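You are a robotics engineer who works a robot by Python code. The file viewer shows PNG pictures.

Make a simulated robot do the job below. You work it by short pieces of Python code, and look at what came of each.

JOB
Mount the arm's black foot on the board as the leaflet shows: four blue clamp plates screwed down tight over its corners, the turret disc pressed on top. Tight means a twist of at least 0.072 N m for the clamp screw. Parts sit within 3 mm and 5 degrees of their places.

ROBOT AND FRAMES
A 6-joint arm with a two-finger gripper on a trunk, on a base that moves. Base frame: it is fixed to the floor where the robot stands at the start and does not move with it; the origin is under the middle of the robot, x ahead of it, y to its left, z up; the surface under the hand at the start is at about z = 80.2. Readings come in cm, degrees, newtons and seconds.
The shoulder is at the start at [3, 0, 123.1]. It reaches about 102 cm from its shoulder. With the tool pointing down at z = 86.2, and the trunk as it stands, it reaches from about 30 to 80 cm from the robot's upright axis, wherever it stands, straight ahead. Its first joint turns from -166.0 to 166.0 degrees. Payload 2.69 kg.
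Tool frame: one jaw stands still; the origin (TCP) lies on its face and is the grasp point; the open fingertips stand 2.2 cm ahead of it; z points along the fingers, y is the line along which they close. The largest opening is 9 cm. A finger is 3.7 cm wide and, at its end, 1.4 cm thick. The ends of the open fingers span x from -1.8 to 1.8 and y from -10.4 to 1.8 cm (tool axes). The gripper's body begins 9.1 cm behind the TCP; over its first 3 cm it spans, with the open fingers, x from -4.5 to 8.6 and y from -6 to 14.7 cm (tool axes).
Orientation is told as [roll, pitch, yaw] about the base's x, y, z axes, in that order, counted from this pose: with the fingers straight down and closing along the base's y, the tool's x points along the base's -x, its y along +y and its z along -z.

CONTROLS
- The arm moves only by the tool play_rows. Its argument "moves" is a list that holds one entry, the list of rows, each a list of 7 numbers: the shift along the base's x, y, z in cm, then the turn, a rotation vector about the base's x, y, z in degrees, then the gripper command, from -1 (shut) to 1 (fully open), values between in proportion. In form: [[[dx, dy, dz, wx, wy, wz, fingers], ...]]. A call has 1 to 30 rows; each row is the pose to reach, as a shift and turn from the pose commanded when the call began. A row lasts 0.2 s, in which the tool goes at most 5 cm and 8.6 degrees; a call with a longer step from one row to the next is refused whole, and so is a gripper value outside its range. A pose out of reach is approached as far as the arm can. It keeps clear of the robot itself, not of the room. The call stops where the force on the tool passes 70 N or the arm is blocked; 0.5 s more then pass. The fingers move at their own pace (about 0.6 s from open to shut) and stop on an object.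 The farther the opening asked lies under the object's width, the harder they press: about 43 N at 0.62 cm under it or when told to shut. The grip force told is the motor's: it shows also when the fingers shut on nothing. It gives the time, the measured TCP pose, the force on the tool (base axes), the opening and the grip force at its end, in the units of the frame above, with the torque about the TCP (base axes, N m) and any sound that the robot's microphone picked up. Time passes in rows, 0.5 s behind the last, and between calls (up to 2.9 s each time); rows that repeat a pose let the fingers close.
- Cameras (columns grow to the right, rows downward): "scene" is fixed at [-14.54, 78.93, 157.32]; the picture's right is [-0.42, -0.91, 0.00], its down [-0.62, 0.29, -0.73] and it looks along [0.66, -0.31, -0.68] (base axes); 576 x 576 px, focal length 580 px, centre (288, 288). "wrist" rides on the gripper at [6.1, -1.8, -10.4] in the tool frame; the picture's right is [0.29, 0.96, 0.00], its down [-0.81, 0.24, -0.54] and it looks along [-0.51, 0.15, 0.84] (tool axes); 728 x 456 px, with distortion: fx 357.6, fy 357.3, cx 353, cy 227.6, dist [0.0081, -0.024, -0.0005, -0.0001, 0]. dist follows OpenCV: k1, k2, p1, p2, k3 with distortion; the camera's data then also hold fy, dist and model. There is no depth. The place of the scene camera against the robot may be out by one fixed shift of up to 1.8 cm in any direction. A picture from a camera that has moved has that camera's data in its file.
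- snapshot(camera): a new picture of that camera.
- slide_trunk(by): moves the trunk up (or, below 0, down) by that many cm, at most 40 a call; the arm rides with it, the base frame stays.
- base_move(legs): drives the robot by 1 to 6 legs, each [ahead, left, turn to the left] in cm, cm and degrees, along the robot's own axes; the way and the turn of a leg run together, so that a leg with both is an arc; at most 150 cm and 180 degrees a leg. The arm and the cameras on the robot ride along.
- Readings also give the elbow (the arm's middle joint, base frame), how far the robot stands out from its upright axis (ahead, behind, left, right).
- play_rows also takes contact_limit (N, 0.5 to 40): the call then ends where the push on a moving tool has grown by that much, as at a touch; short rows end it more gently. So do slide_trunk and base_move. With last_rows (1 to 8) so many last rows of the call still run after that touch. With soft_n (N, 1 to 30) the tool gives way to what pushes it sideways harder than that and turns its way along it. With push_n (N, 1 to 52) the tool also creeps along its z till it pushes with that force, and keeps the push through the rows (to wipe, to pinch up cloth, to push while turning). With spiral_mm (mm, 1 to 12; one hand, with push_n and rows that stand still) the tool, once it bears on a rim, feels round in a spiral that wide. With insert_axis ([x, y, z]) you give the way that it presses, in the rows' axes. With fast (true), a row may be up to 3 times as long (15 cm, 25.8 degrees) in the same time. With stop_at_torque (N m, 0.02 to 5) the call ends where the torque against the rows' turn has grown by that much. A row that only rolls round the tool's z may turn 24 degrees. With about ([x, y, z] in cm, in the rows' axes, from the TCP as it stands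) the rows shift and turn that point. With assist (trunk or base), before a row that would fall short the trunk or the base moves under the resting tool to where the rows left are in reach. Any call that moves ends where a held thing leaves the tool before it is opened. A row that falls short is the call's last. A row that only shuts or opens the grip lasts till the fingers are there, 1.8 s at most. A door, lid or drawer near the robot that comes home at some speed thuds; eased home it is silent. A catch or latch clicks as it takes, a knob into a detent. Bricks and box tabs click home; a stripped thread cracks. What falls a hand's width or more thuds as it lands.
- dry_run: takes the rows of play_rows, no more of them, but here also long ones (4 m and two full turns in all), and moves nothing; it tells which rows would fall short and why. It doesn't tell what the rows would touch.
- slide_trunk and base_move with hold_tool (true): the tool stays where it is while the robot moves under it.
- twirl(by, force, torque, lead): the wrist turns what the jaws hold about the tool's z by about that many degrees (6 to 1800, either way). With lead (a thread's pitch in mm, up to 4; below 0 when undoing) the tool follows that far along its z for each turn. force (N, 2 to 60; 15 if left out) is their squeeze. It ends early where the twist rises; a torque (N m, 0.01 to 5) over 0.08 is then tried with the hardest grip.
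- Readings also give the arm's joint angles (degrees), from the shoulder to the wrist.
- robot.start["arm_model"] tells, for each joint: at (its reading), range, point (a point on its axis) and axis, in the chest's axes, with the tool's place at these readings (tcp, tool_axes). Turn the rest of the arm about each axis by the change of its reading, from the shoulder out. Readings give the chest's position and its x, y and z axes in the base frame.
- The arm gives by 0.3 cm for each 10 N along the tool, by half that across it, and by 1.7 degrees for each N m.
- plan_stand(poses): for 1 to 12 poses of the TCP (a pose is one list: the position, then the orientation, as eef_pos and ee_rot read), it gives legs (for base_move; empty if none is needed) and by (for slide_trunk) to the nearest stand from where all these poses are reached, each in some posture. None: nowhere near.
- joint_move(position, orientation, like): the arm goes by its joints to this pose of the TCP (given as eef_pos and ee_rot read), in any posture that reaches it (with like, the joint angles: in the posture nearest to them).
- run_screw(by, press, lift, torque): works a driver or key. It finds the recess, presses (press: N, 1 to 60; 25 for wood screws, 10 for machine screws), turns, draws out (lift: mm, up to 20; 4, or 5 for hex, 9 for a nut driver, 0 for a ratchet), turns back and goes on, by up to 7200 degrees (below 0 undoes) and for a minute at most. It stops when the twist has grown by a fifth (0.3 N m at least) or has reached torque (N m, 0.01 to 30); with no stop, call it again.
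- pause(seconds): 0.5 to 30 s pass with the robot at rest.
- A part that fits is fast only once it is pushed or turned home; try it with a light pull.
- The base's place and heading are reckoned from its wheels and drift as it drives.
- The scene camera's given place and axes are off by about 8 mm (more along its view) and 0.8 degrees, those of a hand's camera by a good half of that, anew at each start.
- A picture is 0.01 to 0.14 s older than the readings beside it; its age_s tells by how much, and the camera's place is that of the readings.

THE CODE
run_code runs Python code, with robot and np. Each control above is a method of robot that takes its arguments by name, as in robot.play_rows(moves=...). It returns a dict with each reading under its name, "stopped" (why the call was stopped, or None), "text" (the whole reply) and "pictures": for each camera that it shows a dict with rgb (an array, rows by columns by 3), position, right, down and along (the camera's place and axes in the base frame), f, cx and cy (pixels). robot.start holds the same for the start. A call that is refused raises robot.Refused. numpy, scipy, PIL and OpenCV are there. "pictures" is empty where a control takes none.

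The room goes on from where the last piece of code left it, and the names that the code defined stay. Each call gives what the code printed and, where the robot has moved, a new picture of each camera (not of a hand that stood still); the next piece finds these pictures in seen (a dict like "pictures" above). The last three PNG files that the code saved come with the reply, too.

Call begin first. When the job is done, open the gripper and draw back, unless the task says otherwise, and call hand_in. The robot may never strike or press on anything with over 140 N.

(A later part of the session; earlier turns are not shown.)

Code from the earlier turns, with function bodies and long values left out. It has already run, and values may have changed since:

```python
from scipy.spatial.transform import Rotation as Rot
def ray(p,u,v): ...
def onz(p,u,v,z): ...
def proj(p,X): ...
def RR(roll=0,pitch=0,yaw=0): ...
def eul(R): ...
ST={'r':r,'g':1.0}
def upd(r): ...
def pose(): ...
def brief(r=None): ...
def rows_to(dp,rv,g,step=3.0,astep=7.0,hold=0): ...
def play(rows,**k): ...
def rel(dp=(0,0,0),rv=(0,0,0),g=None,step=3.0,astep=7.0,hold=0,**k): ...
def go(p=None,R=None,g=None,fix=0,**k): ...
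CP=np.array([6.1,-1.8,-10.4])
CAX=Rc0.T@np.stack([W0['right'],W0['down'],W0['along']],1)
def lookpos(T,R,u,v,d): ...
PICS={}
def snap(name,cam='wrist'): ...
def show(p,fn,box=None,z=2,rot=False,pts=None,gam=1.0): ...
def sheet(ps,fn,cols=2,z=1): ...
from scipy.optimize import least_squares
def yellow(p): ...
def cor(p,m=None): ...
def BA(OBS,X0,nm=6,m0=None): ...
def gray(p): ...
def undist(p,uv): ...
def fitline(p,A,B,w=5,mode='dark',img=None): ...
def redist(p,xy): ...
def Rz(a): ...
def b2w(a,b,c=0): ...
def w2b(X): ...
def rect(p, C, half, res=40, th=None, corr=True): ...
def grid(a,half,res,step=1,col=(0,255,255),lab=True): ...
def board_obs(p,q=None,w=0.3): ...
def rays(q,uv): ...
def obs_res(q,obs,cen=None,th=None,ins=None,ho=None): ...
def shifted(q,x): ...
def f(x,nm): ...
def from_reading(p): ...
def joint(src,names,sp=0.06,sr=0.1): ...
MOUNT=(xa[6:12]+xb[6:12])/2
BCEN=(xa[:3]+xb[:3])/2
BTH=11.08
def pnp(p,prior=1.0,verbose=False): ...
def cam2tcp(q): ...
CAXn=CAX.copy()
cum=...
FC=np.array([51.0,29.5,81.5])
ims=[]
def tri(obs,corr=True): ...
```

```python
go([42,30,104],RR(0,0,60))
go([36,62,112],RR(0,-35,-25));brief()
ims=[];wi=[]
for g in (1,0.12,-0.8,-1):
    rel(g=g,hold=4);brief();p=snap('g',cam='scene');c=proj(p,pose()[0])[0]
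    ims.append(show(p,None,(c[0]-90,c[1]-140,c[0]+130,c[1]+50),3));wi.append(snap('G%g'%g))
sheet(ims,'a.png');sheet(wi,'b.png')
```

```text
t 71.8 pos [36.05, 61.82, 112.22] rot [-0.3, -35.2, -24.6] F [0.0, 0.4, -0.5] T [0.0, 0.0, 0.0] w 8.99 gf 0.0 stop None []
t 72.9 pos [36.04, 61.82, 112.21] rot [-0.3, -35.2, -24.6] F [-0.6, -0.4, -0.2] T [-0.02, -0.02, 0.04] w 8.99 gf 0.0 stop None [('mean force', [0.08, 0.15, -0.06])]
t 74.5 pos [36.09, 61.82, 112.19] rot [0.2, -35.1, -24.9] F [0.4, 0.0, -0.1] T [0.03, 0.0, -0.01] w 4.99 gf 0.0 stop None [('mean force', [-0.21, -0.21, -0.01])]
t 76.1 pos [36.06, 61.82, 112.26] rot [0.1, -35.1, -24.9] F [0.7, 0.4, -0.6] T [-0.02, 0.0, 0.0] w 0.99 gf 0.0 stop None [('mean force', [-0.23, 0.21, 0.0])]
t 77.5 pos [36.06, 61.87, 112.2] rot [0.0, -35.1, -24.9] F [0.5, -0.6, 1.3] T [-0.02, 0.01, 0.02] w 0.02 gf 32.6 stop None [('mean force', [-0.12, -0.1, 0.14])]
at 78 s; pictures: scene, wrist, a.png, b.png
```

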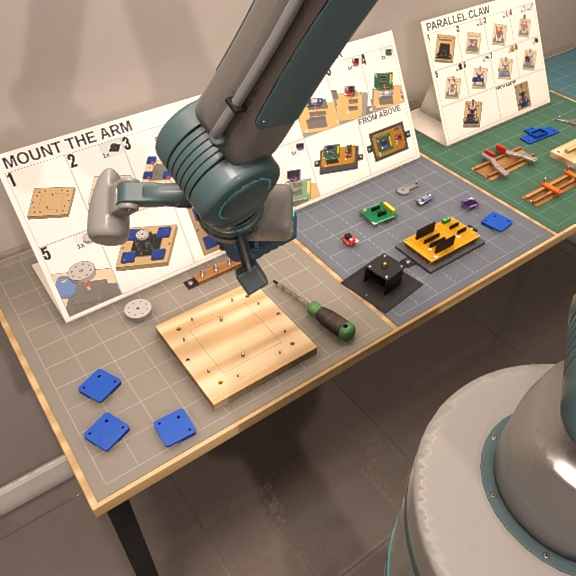

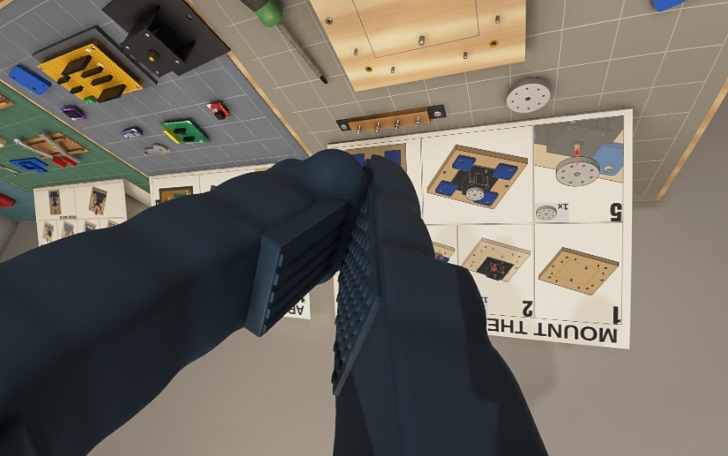

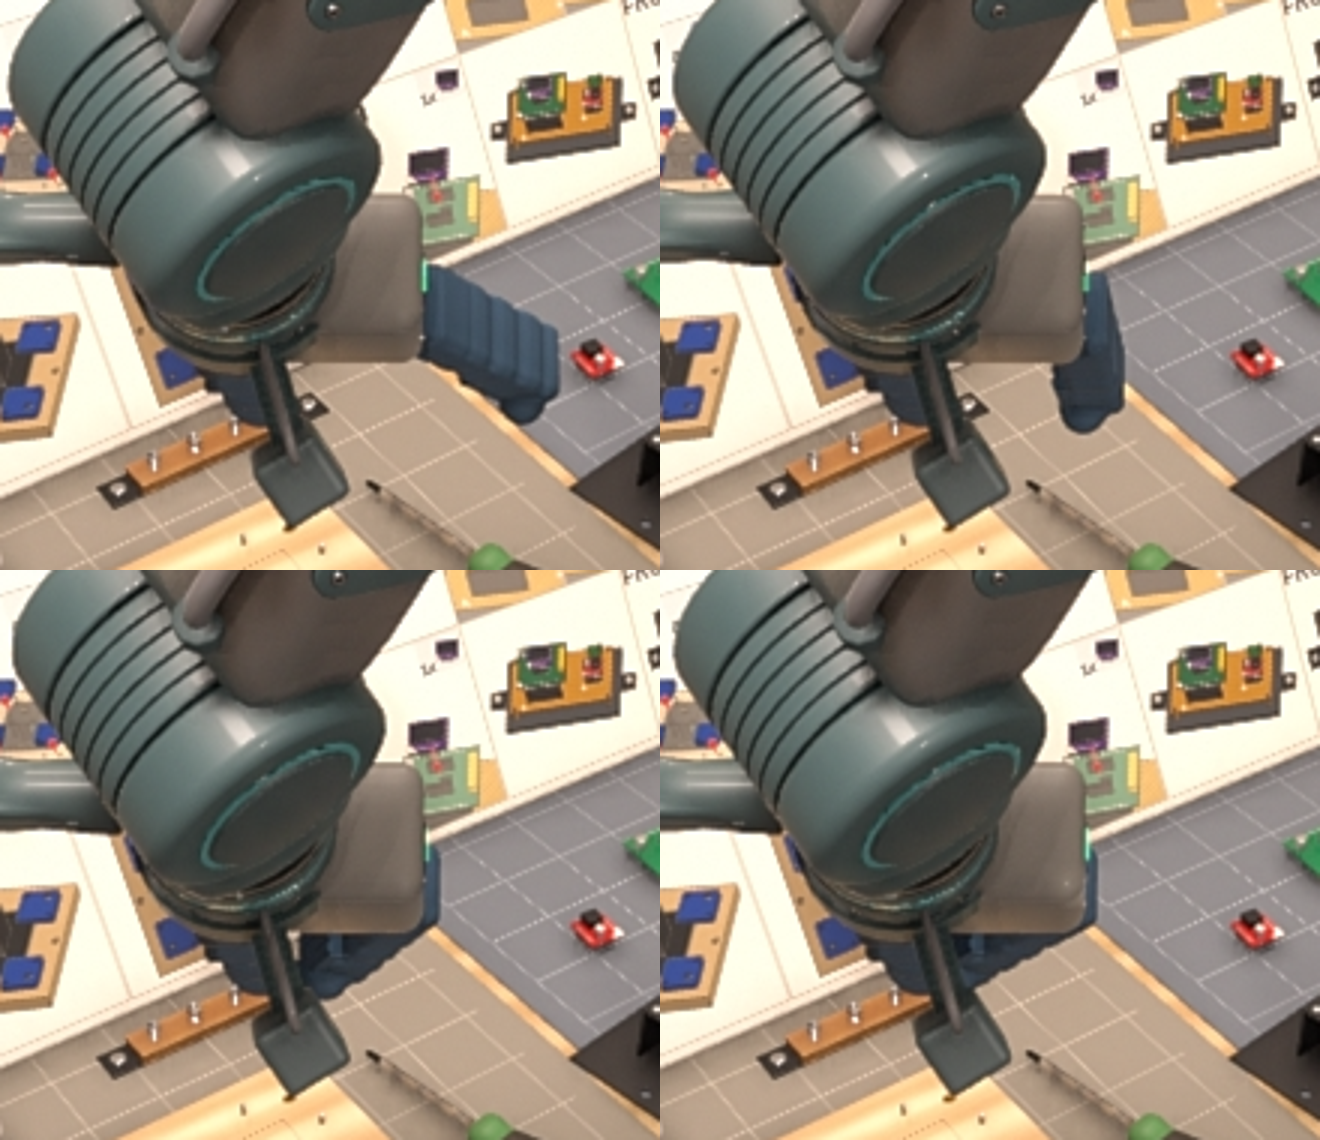

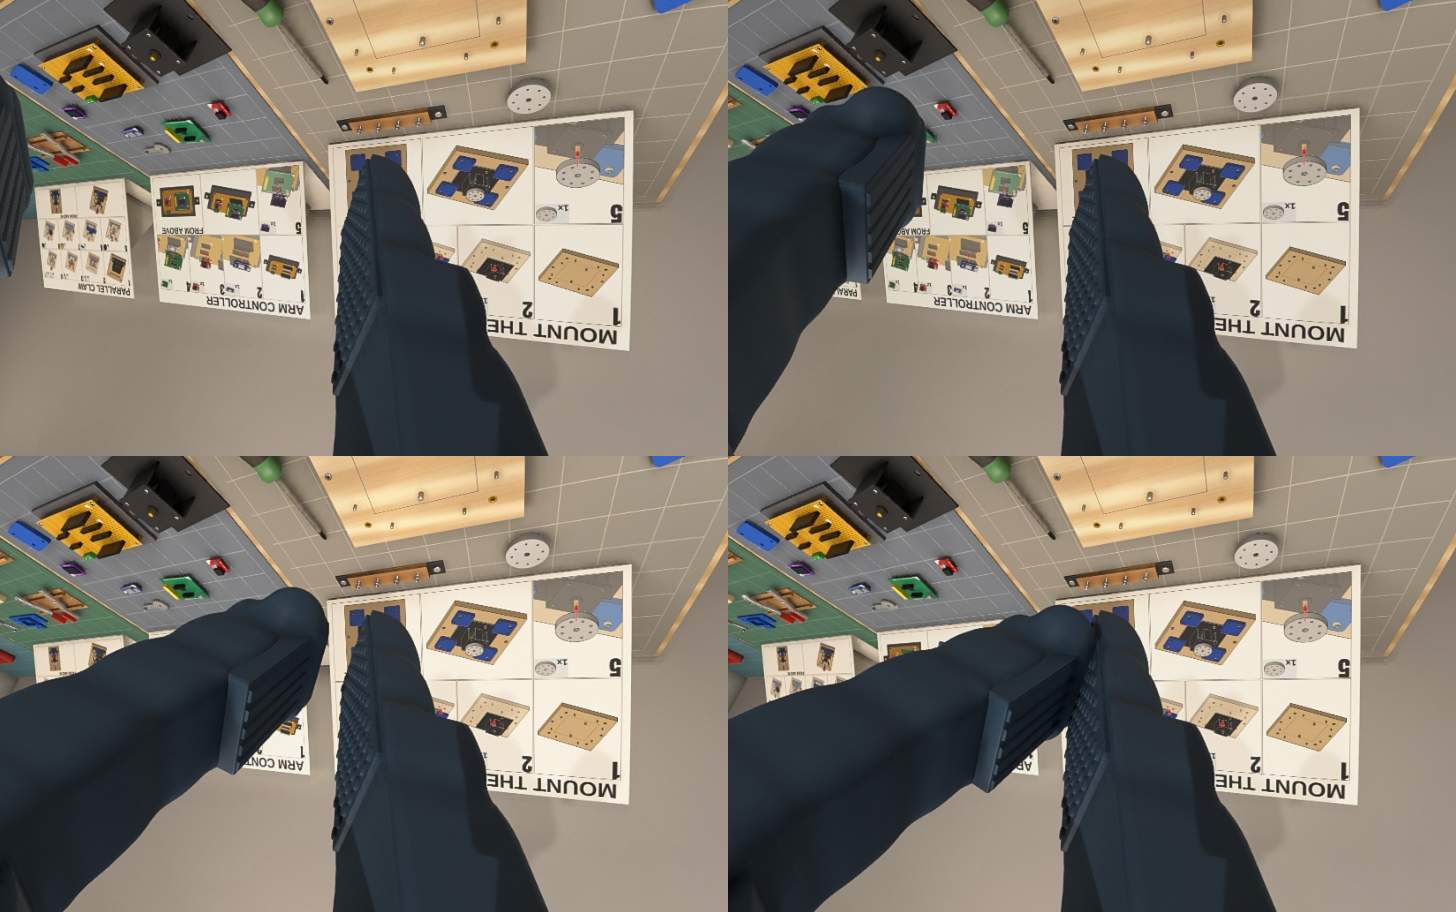

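```python
go([33,62,108],RR(0,30,-25),g=1);brief()
ims=[]
for g in (1,0.12,-0.3,-0.8,-1):
    rel(g=g,hold=4);brief();p=snap('gs%g'%g,cam='scene');c=proj(p,pose()[0])[0]
    ims.append(show(p,None,(c[0]-60,c[1]-120,c[0]+110,c[1]+40),4,gam=0.7))
sheet(ims[:4],'a.png');rel(g=1,hold=3)
```

```text
t 80.1 pos [32.91, 61.94, 108.07] rot [0.2, 29.8, -25.0] F [-1.1, -0.1, -0.7] T [-0.02, 0.04, -0.02] w 9.01 gf 0.0 stop None []
t 81.1 pos [32.95, 61.94, 108.04] rot [0.1, 29.7, -25.0] F [-1.1, 1.1, 0.1] T [0.0, -0.01, -0.01] w 9.01 gf 0.0 stop None [('mean force', [0.1, 0.14, -0.09])]
t 82.7 pos [32.93, 61.94, 108.03] rot [0.1, 29.7, -25.0] F [0.7, 0.5, -0.1] T [-0.03, 0.03, -0.01] w 5.0 gf 0.0 stop None [('mean force', [-0.05, 0.19, 0.09])]
t 84.1 pos [32.9, 61.94, 108.12] rot [0.0, 29.7, -25.0] F [-0.5, -0.7, 0.3] T [0.01, 0.01, -0.02] w 3.18 gf 0.0 stop None [('mean force', [-0.26, 0.03, -0.08])]
t 85.5 pos [32.91, 61.94, 108.1] rot [0.1, 29.7, -24.9] F [-0.1, -0.1, 0.3] T [0.01, 0.0, 0.03] w 1.01 gf 0.0 stop None [('mean force', [-0.09, -0.09, 0.05])]
t 86.9 pos [33.0, 61.67, 108.13] rot [0.1, 29.8, -25.0] F [0.6, 0.0, 0.5] T [-0.01, 0.0, 0.0] w 0.0 gf 32.6 stop None [('mean force', [-0.07, 0.15, -0.05])]
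at 89 s; pictures: scene, wrist, a.png
```

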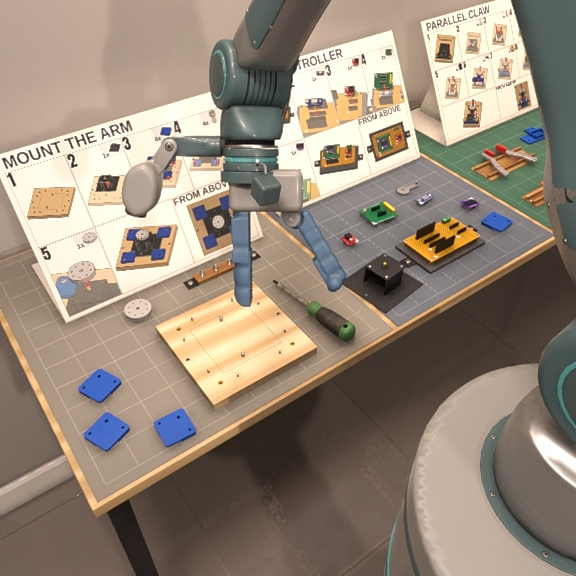

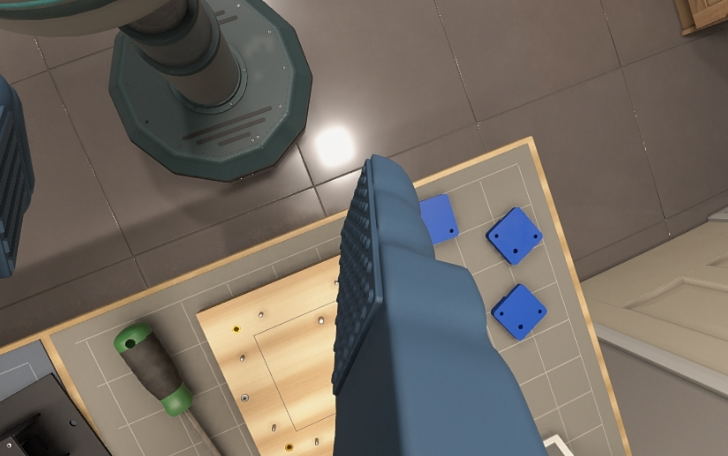

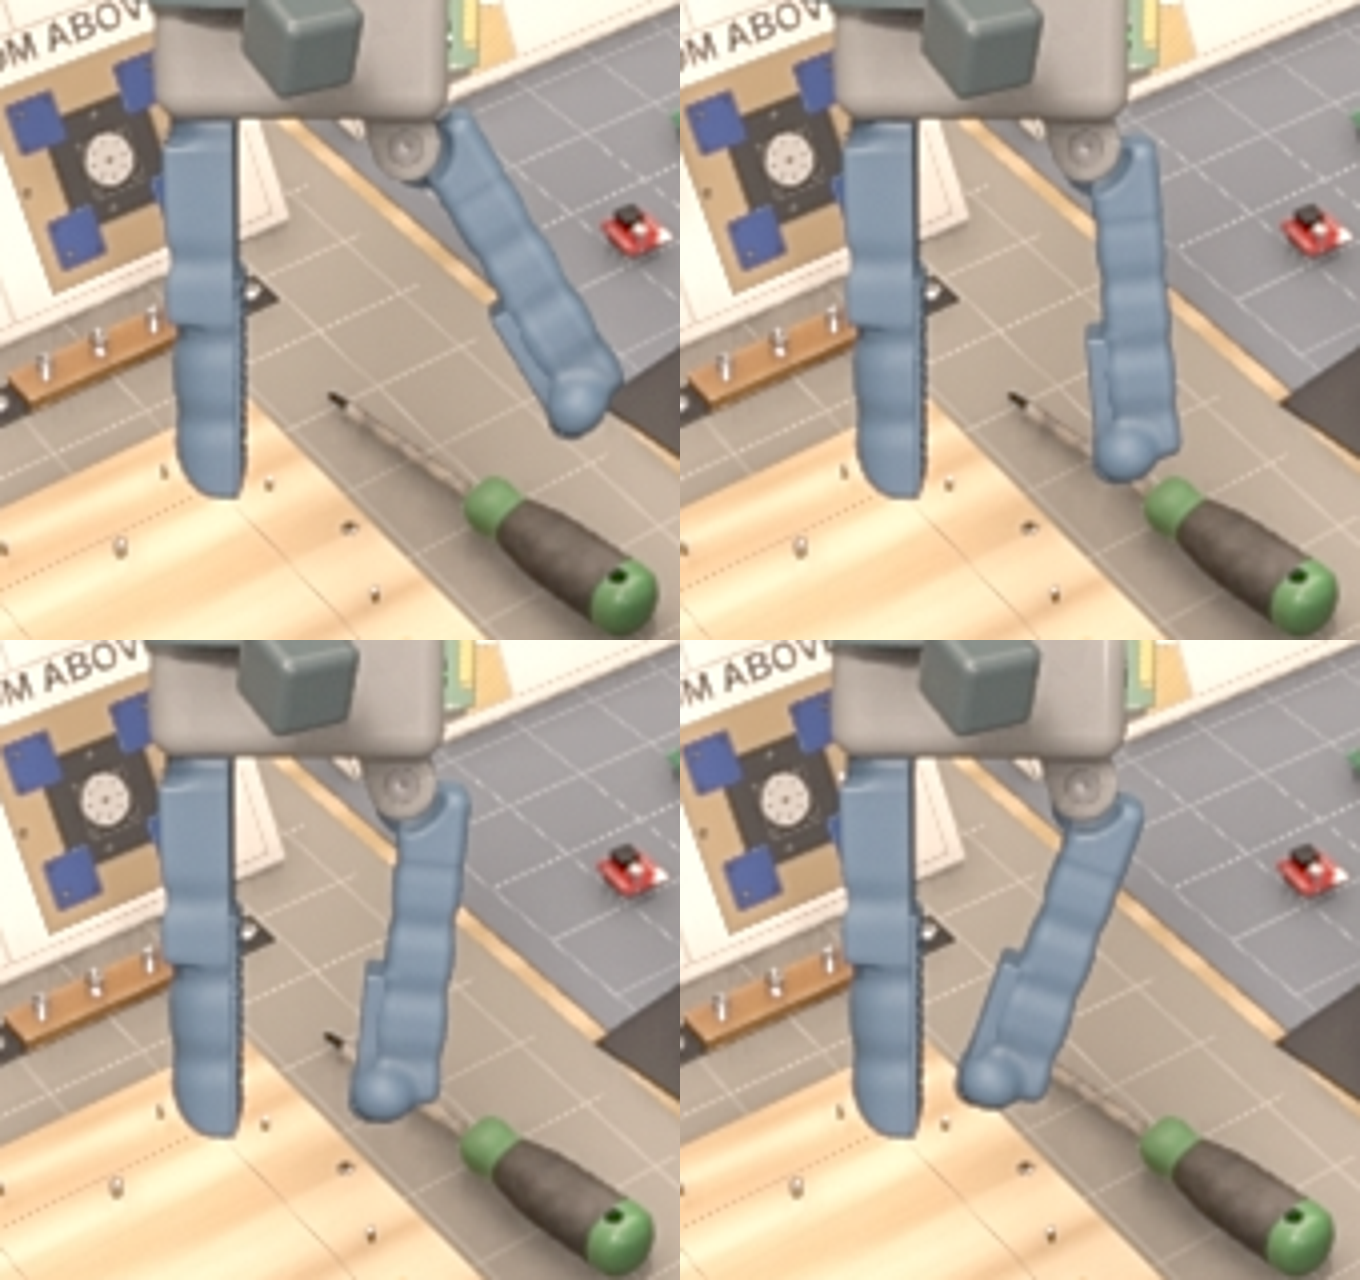

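```python
CMD=list(pose())
def rd():
    r=ST['r']; return np.array(r['eef_pos'],float),RR(*r['ee_rot'])
def resync():
    CMD[0],CMD[1]=rd()
def play(rows,**k):
    rows=[[float(x) for x in row] for row in rows]
    r=upd(robot.play_rows(moves=[rows],**k))
    if r['stopped'] or any(x in k for x in('push_n','soft_n','spiral_mm','about','assist')): resync()
    else:
        CMD[0]=CMD[0]+np.array(rows[-1][:3]);CMD[1]=Rot.from_rotvec(rows[-1][3:6],degrees=True).as_matrix()@CMD[1]
        P,R=rd();e=P-CMD[0];rv=Rot.from_matrix(R@CMD[1].T).as_rotvec()
        if np.linalg.norm(r['wrist_force'])<4:
            a=0.25 if np.linalg.norm(rows[-1][:3])>0.3 else 0.0
            if np.linalg.norm(e)>0.4:a=1.0;print('resync',e)
            CMD[0]=CMD[0]+a*e;CMD[1]=Rot.from_rotvec(rv*a).as_matrix()@CMD[1]
    return r
def go(p=None,R=None,g=None,**k):
    p0,Rc=CMD
    if p is None:p=p0
    if R is None:R=Rc
    return rel(np.array(p)-p0,Rot.from_matrix(R@Rc.T).as_rotvec(degrees=True),g,**k)
def G(w): return w/4.5-1
def toolcam(p):
    q=dict(p);q['position']=CP.copy();q['right'],q['down'],q['along']=CAX.T
    return cor(q)
FC=np.array([51.13,29.13,80.5]);FTH=19.0
Rf=RR(0,0,FTH+90);Pf=FC+Rf@np.array([0,2.78,0])
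go([42,40,100],RR(0,0,50))
go([Pf[0],Pf[1],94],Rf,g=G(7))
go([Pf[0],Pf[1],88.5],Rf,hold=1);brief()
p=snap('F4');T=toolcam(p)
pts=[[x,0,z] for x in(-1.8,0,1.8) for z in(2.2,0,-2,-4)]
q=cor(p)
fp=[FC+Rz(FTH)@np.array(v) for v in [(5.55,5.55,0),(5.55,-5.55,0),(-5.55,5.55,0),(-5.55,-5.55,0),(0,4.5,0),(-1.2,-4.5,0),(0,0,5.05),(2.6,2.3,4.2),(-2.6,2.3,4.2),(2.6,-3,4.2),(-2.6,-3,4.2)]]
show(p,'a.png',pts=list(proj(T,pts))+list(proj(q,fp)),gam=0.7)
```

```text
t 95.4 pos [48.46, 28.28, 88.41] rot [0.2, -0.1, 108.9] F [-0.3, -1.2, -0.6] T [-0.04, -0.01, -0.05] w 6.98 gf 0.0 stop None []
at 95 s; pictures: scene, wrist, a.png
```

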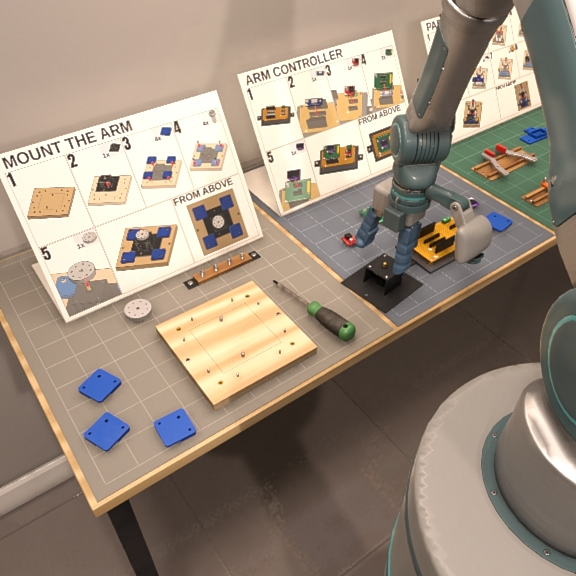

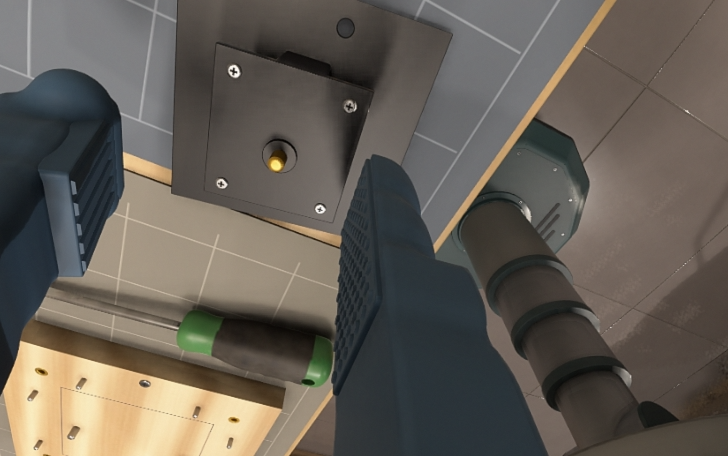

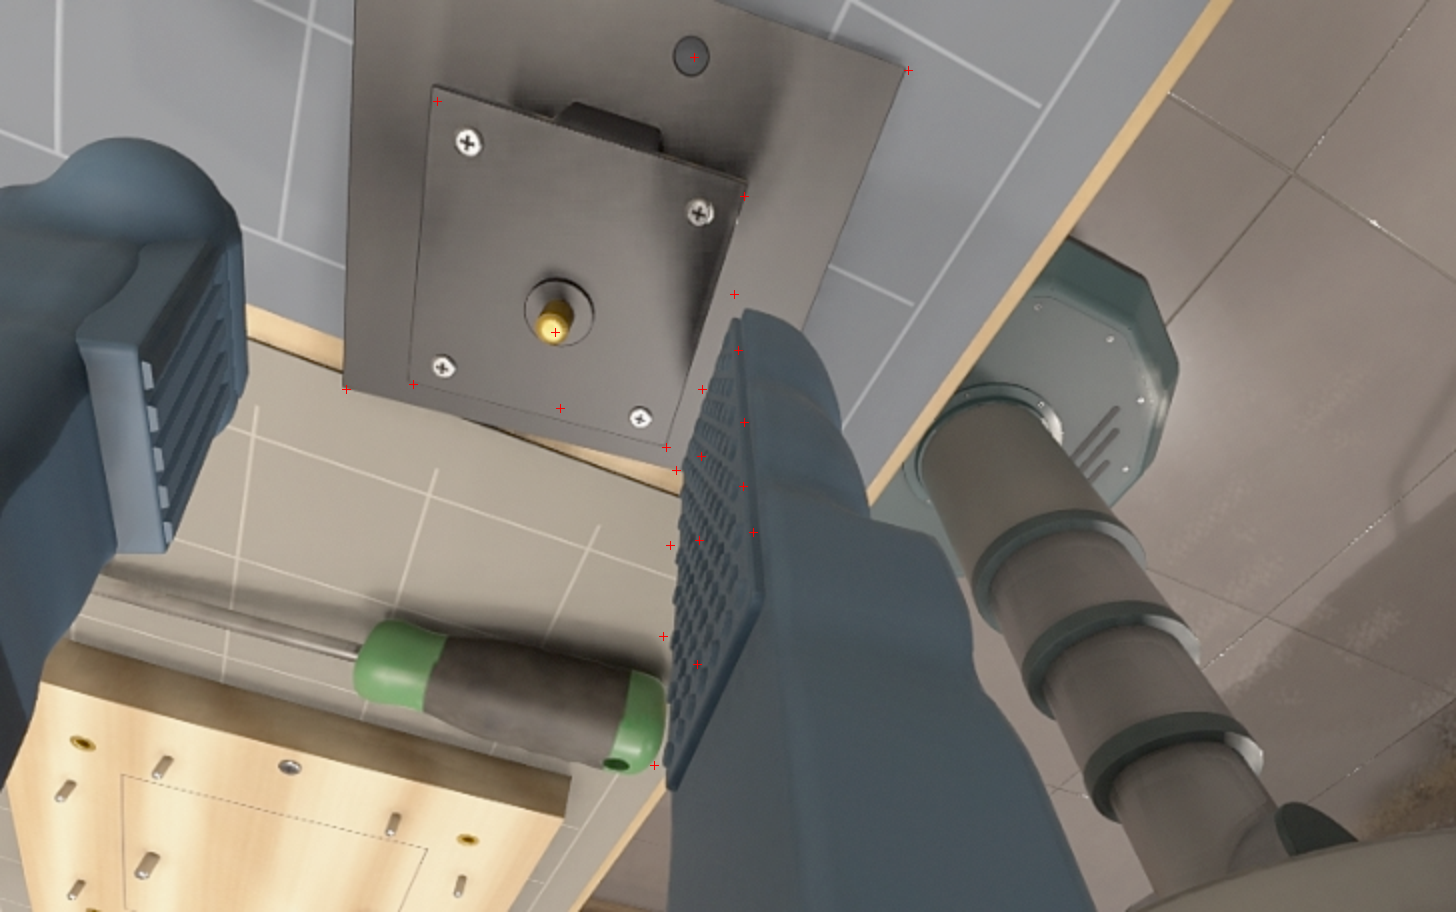

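```python
r=go([Pf[0],Pf[1],83.4],Rf,step=0.5,contact_limit=4);brief()
if not r['stopped']:
    rel(g=G(5.6),hold=2);brief()
    rel(g=G(4.9),hold=2);brief()
    rel(g=G(4.2),hold=2);brief()
    p=snap('F5')
    rel([0,0,1.5],step=0.5,hold=2);brief()
    p=snap('F6');sheet([PICS['F5'],PICS['F6']],'a.png')
```

```text
t 97.9 pos [48.4, 28.21, 83.28] rot [0.2, -0.1, 108.9] F [-0.6, 0.2, 0.3] T [0.02, 0.01, 0.0] w 6.98 gf 0.0 stop None []
t 98.9 pos [48.41, 28.21, 83.27] rot [0.1, -0.1, 109.0] F [0.9, 1.4, 1.0] T [-0.01, -0.06, 0.04] w 5.64 gf 2.5 stop None [('mean force', [0.04, 0.73, 1.01])]
t 100.1 pos [48.39, 28.19, 83.27] rot [0.2, -0.1, 109.1] F [0.3, 0.2, 0.1] T [-0.04, 0.08, -0.01] w 5.55 gf 39.4 stop None [('mean force', [0.12, 0.22, 2.03])]
t 100.9 pos [48.39, 28.2, 83.27] rot [0.0, -0.2, 109.1] F [1.1, -0.1, -0.9] T [-0.09, 0.05, 0.06] w 5.55 gf 39.1 stop None [('mean force', [-0.75, 0.09, 2.06])]
t 102.0 pos [48.5, 28.21, 84.67] rot [0.2, -0.2, 109.1] F [1.0, 0.1, -2.2] T [-0.01, 0.02, 0.0] w 5.55 gf 39.2 stop None [('mean force', [-0.12, -0.3, -2.17])]
at 102 s; pictures: scene, wrist, a.png
```

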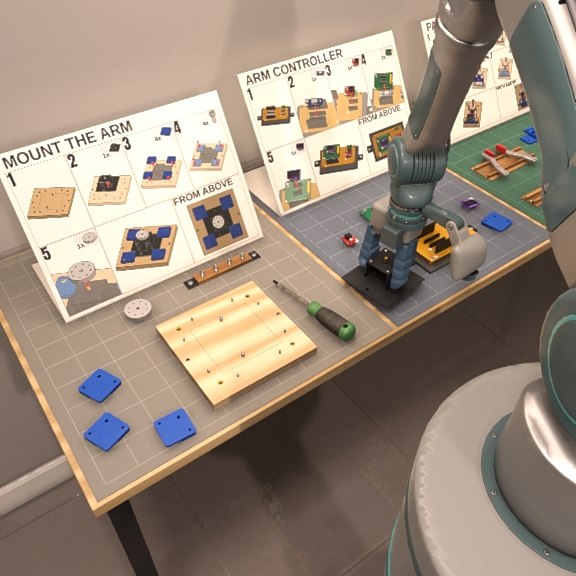

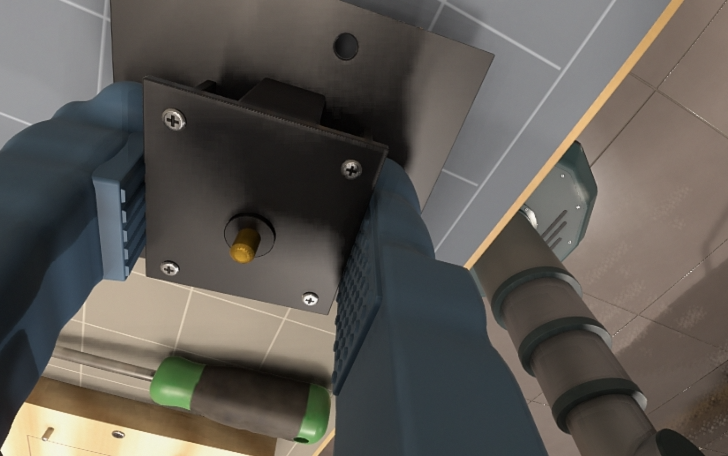

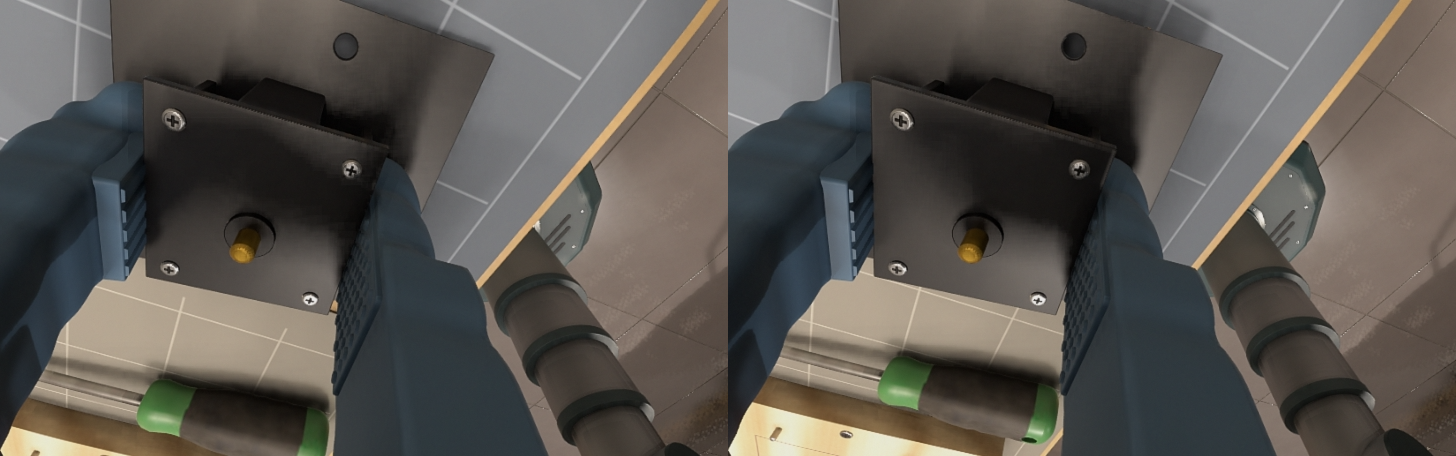

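```python
def fitpose(q,M,uv,P0,R0_,sp=1.0,sr=5.0):
    M=np.array(M,float);uv=np.array(uv,float)
    def f(x): return np.concatenate([(proj(q,P0+x[:3]+M@(Rot.from_rotvec(x[3:],degrees=True).as_matrix()@R0_).T)-uv).ravel()/0.5,x[:3]/sp,x[3:]/sr])
    S=least_squares(f,np.zeros(6));print('fit d',S.x,'res',S.fun[:-6]*.5)
    return P0+S.x[:3],Rot.from_rotvec(S.x[3:],degrees=True).as_matrix()@R0_
Mf=[(2,-2.5,4.22),(-2,-2.5,4.22),(2,1.8,4.22),(-2,1.8,4.22),(-1.2,-4.5,0),(-5.55,-5.55,0),(0,0,5.05)]
uvf=[(174,119.5),(351,169),(170,268.5),(310,299.5),(345.5,46),(494,55.5),(241,253)]
T=toolcam(PICS['F6'])
Rrel0=Rf.T@Rz(FTH);Prel0=Rf.T@(FC-np.array([Pf[0],Pf[1],83.3]))
Pfr,Rfr=fitpose(T,Mf,uvf,Prel0,Rrel0);print(Pfr,Prel0)
Rtarget=Rz(BTH-90)@Rfr.T;print(eul(Rtarget))
Ptarget=b2w(0,0,0.3)-Rtarget@Pfr;print(Ptarget)
rel([0,0,6],step=2)
go(Ptarget+[0,0,6],Rtarget,step=2.5,astep=6);brief()
p=snap('F7');q=pnp(p,verbose=True);print(cam2tcp(q)[0],eul(cam2tcp(q)[1]),CMD[0],eul(CMD[1]))
go(Ptarget+[0,0,2],Rtarget,step=1,hold=1);brief()
```

```text
fit d [-0.141  0.145  0.107 -0.333  0.    -0.134] res [-0.476  0.014 -0.095  0.066 -0.303 -0.176 -0.039 -0.2    0.574  0.518 -0.176 -0.314  0.598  0.065]
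[-0.141 -2.635  2.907] [-0.   -2.78  2.8 ]
[-0.333 -0.    10.946]
[48.009 62.414 85.153]
t 107.6 pos [48.22, 62.51, 91.07] rot [-0.5, 0.2, 11.3] F [0.3, -0.4, -1.7] T [0.07, -0.02, 0.03] w 5.55 gf 39.3 stop None []
Traceback (most recent call last):
  File "code14", line 6, in <lambda>
    S=least_squares(lambda x:np.concatenate([obs_res(shifted(q,x),o)/0.004,x[:3]/0.08/prior,x[3:]/0.08/prior]),np.zeros(6),loss='soft_l1',f_scale=2)
                                             ~~~~~~~^^^^^^^^^^^^^^^^
  File "code12", line 49, in obs_res
    D=rays(q,[o[0] for o in obs]);X=q['position']+D*((cen[2]-q['position'][2])/D[:,2:]);B=(X-cen)@Rz(th)
  File "code12", line 46, in rays
    xy=undist(q,uv);D=q['along']+xy[:,:1]*q['right']+xy[:,1:]*q['down'];return D
  File "code10", line 30, in undist
    return cv2.undistortPoints(np.array(uv,float).reshape(-1,1,2),K,np.array(p['dist'])).reshape(-1,2)
           ~~~~~~~~~~~~~~~~~~~^^^^^^^^^^^^^^^^^^^^^^^^^^^^^^^^^^^^^^^^^^^^^^^^^^^^^^^^^^
cv2.error: OpenCV(4.12.0) /io/opencv/modules/calib3d/src/undistort.dispatch.cpp:347: error: (-215:Assertion failed) CV_IS_MAT(_src) && CV_IS_MAT(_dst) && (_src->rows == 1 || _src->cols == 1) && (_dst->rows == 1 || _dst->cols == 1) && _src->cols + _src->rows - 1 == _dst->rows + _dst->cols - 1 && (CV_MAT_TYPE(_src->type) == CV_32FC2 || CV_MAT_TYPE(_src->type) == CV_64FC2) && (CV_MAT_TYPE(_dst->type) == CV_32FC2 || CV_MAT_TYPE(_dst->type) == CV_64FC2) in function 'cvUndistortPointsInternal'
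at 108 s; pictures: scene, wrist
```

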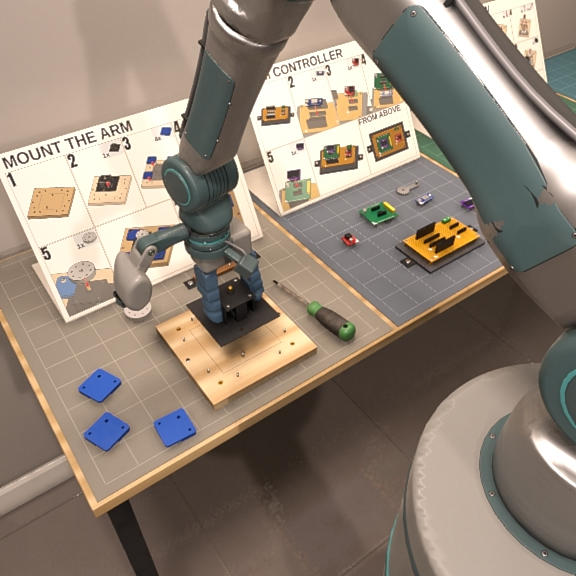

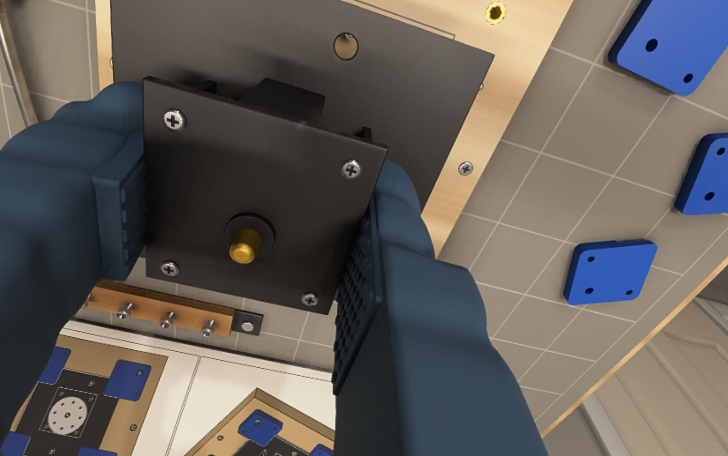

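```python
print(w2b(tri({'B0':(205,136),'B7':(199,129),'B8':(211,136),'B10':(200,148),'B6':(627,89.5),'B5':(116,156)})[0]))
go(Ptarget+[0,0,1.5],Rtarget,step=0.5,hold=1,contact_limit=4);brief()
p=snap('F8');q=cor(p)
pts=[b2w(-4.5,1.2,0.9),b2w(-5.68,5.68,0),b2w(0,9,0),b2w(-4.1,7.5,0.8),b2w(-4.1,7.5,0),b2w(-7,7,0)]
show(p,'a.png',box=(280,0,600,220),z=4,pts=proj(q,pts),gam=0.7)
```

```text
[-4.557  1.179  0.613]
t 109.8 pos [48.11, 62.62, 86.55] rot [-0.4, 0.2, 10.8] F [-0.2, -0.4, -2.0] T [0.06, 0.0, 0.0] w 5.55 gf 39.5 stop None []
at 110 s; pictures: scene, wrist, a.png
```

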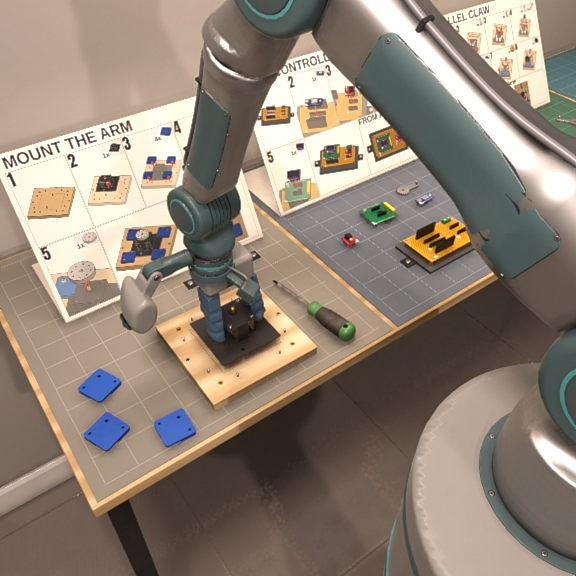

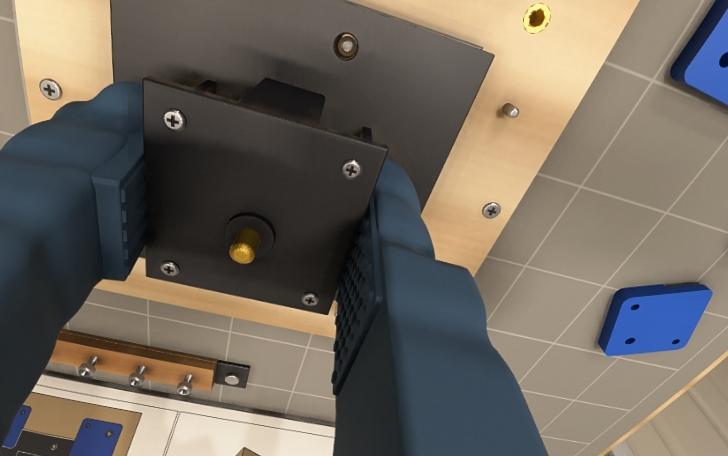

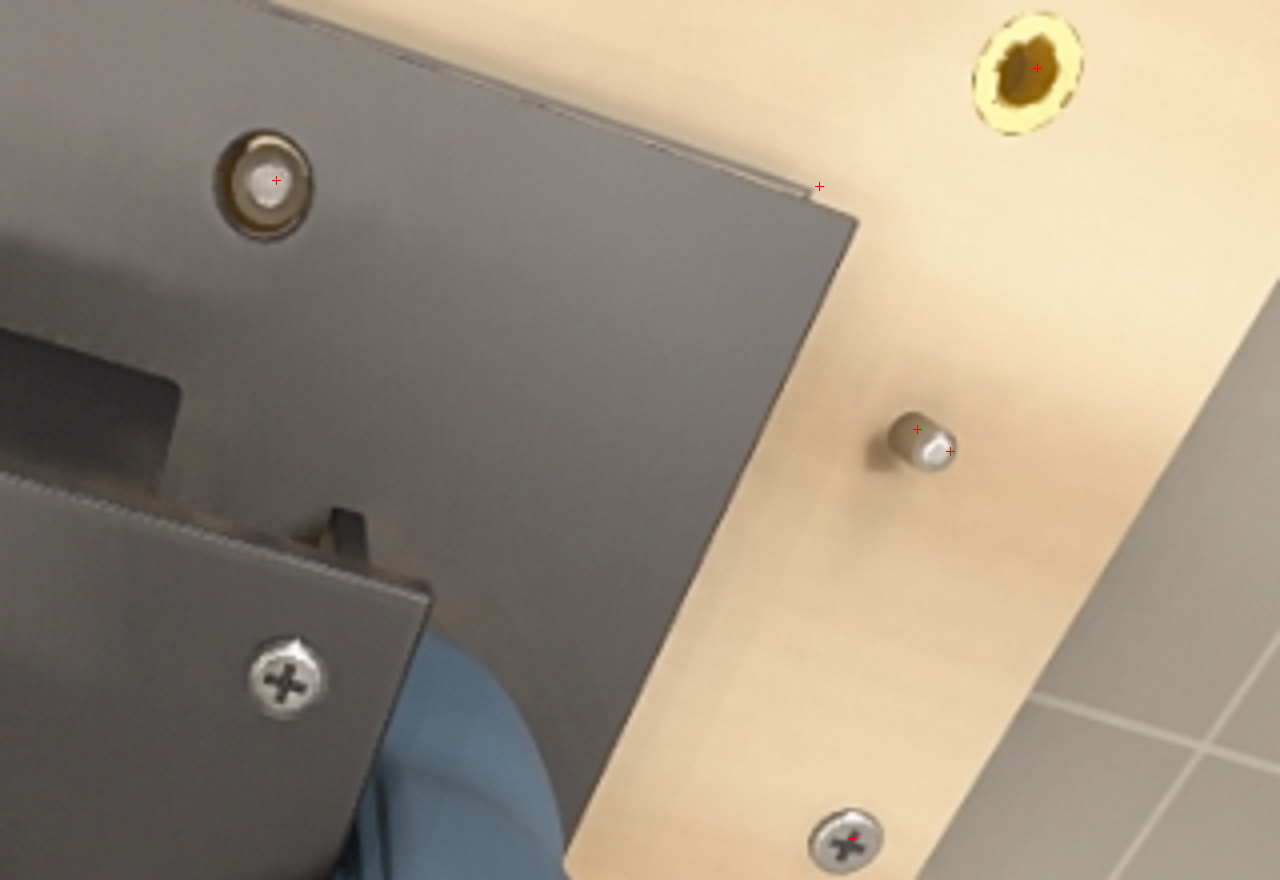

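```python
def px(box,z,pts): return [(box[0]+(x)/z-.5,box[1]+(y)/z-.5) for x,y in pts]
uv=px((280,0),4,[(268,184),(811,190),(1028,72),(846,843),(934,451)])+[(50.5,89)]
Mb=[(-4.5,1.2,0.7),(-5.68,5.68,0),(-7,7,0),(0,9,0.02),(-4.1,7.5,0.7),(0,-9,0.02)]
Pn,Rn=rd()
Pb,Rb=fitpose(T,Mb,uv,Rn.T@(BCEN-Pn),Rn.T@Rz(BTH),sp=0.12,sr=0.2)
for h in[(0,4.5,0),(-1.2,-4.5,0),(0,0,0)]: print(Rb.T@(Pfr+Rfr@np.array(h)-Pb))
print(Rot.from_matrix(Rb.T@Rfr).as_euler('xyz',degrees=True))
```

```text
fit d [-0.184  0.204  0.064 -0.138  0.024 -0.09 ] res [ 0.055 -0.471 -0.312  0.217 -0.172  0.127 -0.128 -0.378  0.606  0.314 -0.159  0.05 ]
[ 4.437 -0.038  1.752]
[-4.558  1.199  1.775]
[-0.063 -0.019  1.766]
[ -0.176  -0.205 -90.235]
at 110 s; pictures: none, as the robot has not moved
```

```python
rel(Rz(BTH)@np.array([0.07,0.02,-0.5]),[0,0,0.2],step=0.3);brief()
r=rel([0,0,-1.3],step=0.12,contact_limit=5);brief();print(r['text'])
p=snap('F9');show(p,'a.png',box=(280,0,600,220),z=4,gam=0.7)
```

```text
t 110.5 pos [48.04, 62.46, 86.15] rot [-0.4, 0.2, 10.8] F [1.0, 0.3, -2.7] T [0.07, -0.01, -0.03] w 5.55 gf 38.5 stop None []
STOP stopped in row 11: the force on the tool changed by as much as was asked; the commanded pose now lies on the row's line, as far along as the tool got
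t 113.4 pos [48.1, 62.41, 85.28] rot [-0.3, 0.0, 11.0] F [-0.1, 1.2, -1.3] T [0.09, 0.0, 0.07] w 5.55 gf 38.6 stop stopped in row 11: the force on the tool changed by as much as was asked; the commanded pose now lies on the row's line, as far along as the tool got []
time_s: 113.4
eef_pos: [48.1, 62.41, 85.28]
ee_rot: [-0.3, 0.0, 11.0]
wrist_force: [-0.1, 1.2, -1.3]
ft_torque: [0.09, 0.0, 0.07]
grip_width: 5.55
grip_force: 38.6
joint angles: [-9.9, 56.1, 0.0, 102.2, -0.9, 21.5, 10.6]
elbow: [31.34, 56.1, 142.43]
joints allow a turn about the tool's z of: [160.0, -180.0]
trunk travel left (down, up): [-30.0, 24.0]
robot x, y, heading: [-5.08, 42.95, 10.9]
stands out: [61.4, 27.0, 27.0, 27.0]
chest position: [-4.84, 43.09, 123.02]
chest axes: [[0.9818, 0.1898, -0.0036], [-0.1898, 0.9818, -0.0008], [0.0034, 0.0014, 1.0]]
stopped in row 11: the force on the tool changed by as much as was asked; the commanded pose now lies on the row's line, as far along as the tool got
at 113 s; pictures: scene, wrist, a.png
```

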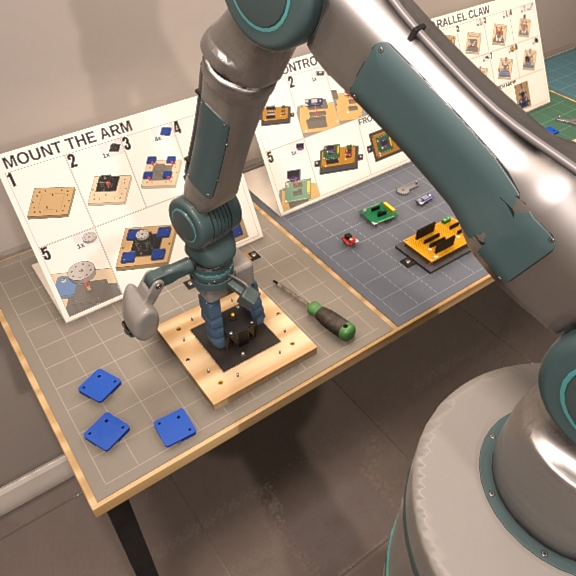

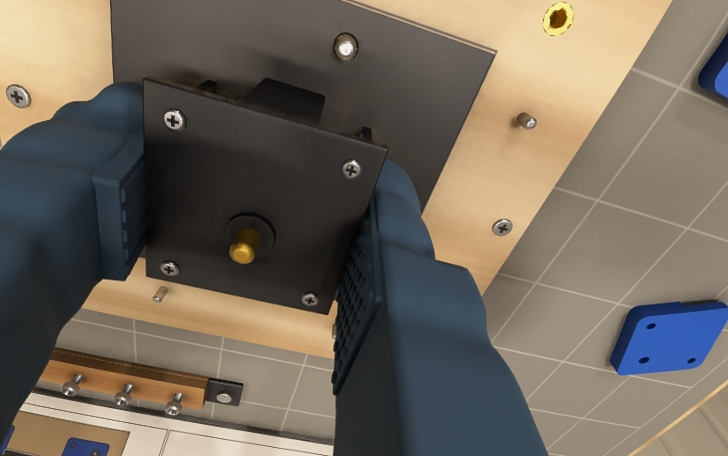

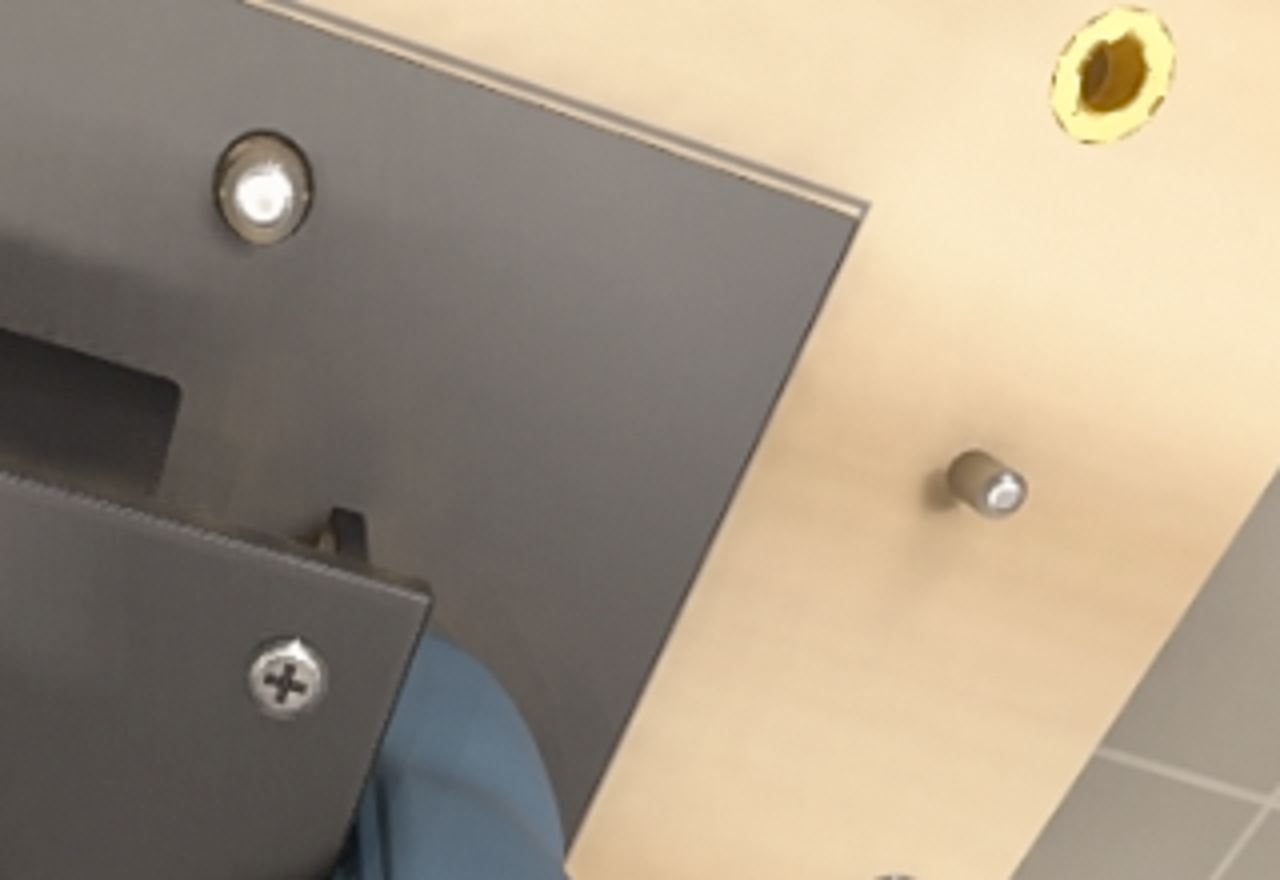

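```python
rel([0,0,-0.15],hold=3);brief()
rel(g=G(7),hold=2);brief()
rel(Rz(BTH)@np.array([0,0.3,0]));rel([0,0,8],step=2)
go(lookpos(BCEN,RR(0,18,11),200,190,27),RR(0,18,11),g=1,hold=1)
p=snap('F10');q=pnp(p,verbose=True)
sheet([grid(rect(q,BCEN+[0,0,0.3],10,45,corr=False),10,45)],'a.png',cols=1)
```

```text
t 114.3 pos [48.07, 62.39, 85.26] rot [-0.2, -0.1, 11.1] F [0.1, 0.5, 3.0] T [0.21, 0.02, 0.03] w 5.55 gf 38.4 stop None [('mean force', [0.61, 1.12, 2.81])]
t 115.7 pos [48.04, 62.36, 84.97] rot [-0.2, 0.0, 11.2] F [0.8, -0.1, -0.4] T [0.01, 0.01, 0.0] w 7.06 gf 0.1 stop None [('mean force', [-0.11, 0.05, -0.56])]
resync [-0.143 -0.027 -0.42 ]
pnp 0 3 rms 0.002 [ 0.122  0.151  0.033  0.054 -0.044  0.019]
at 119 s; pictures: scene, wrist, a.png
```

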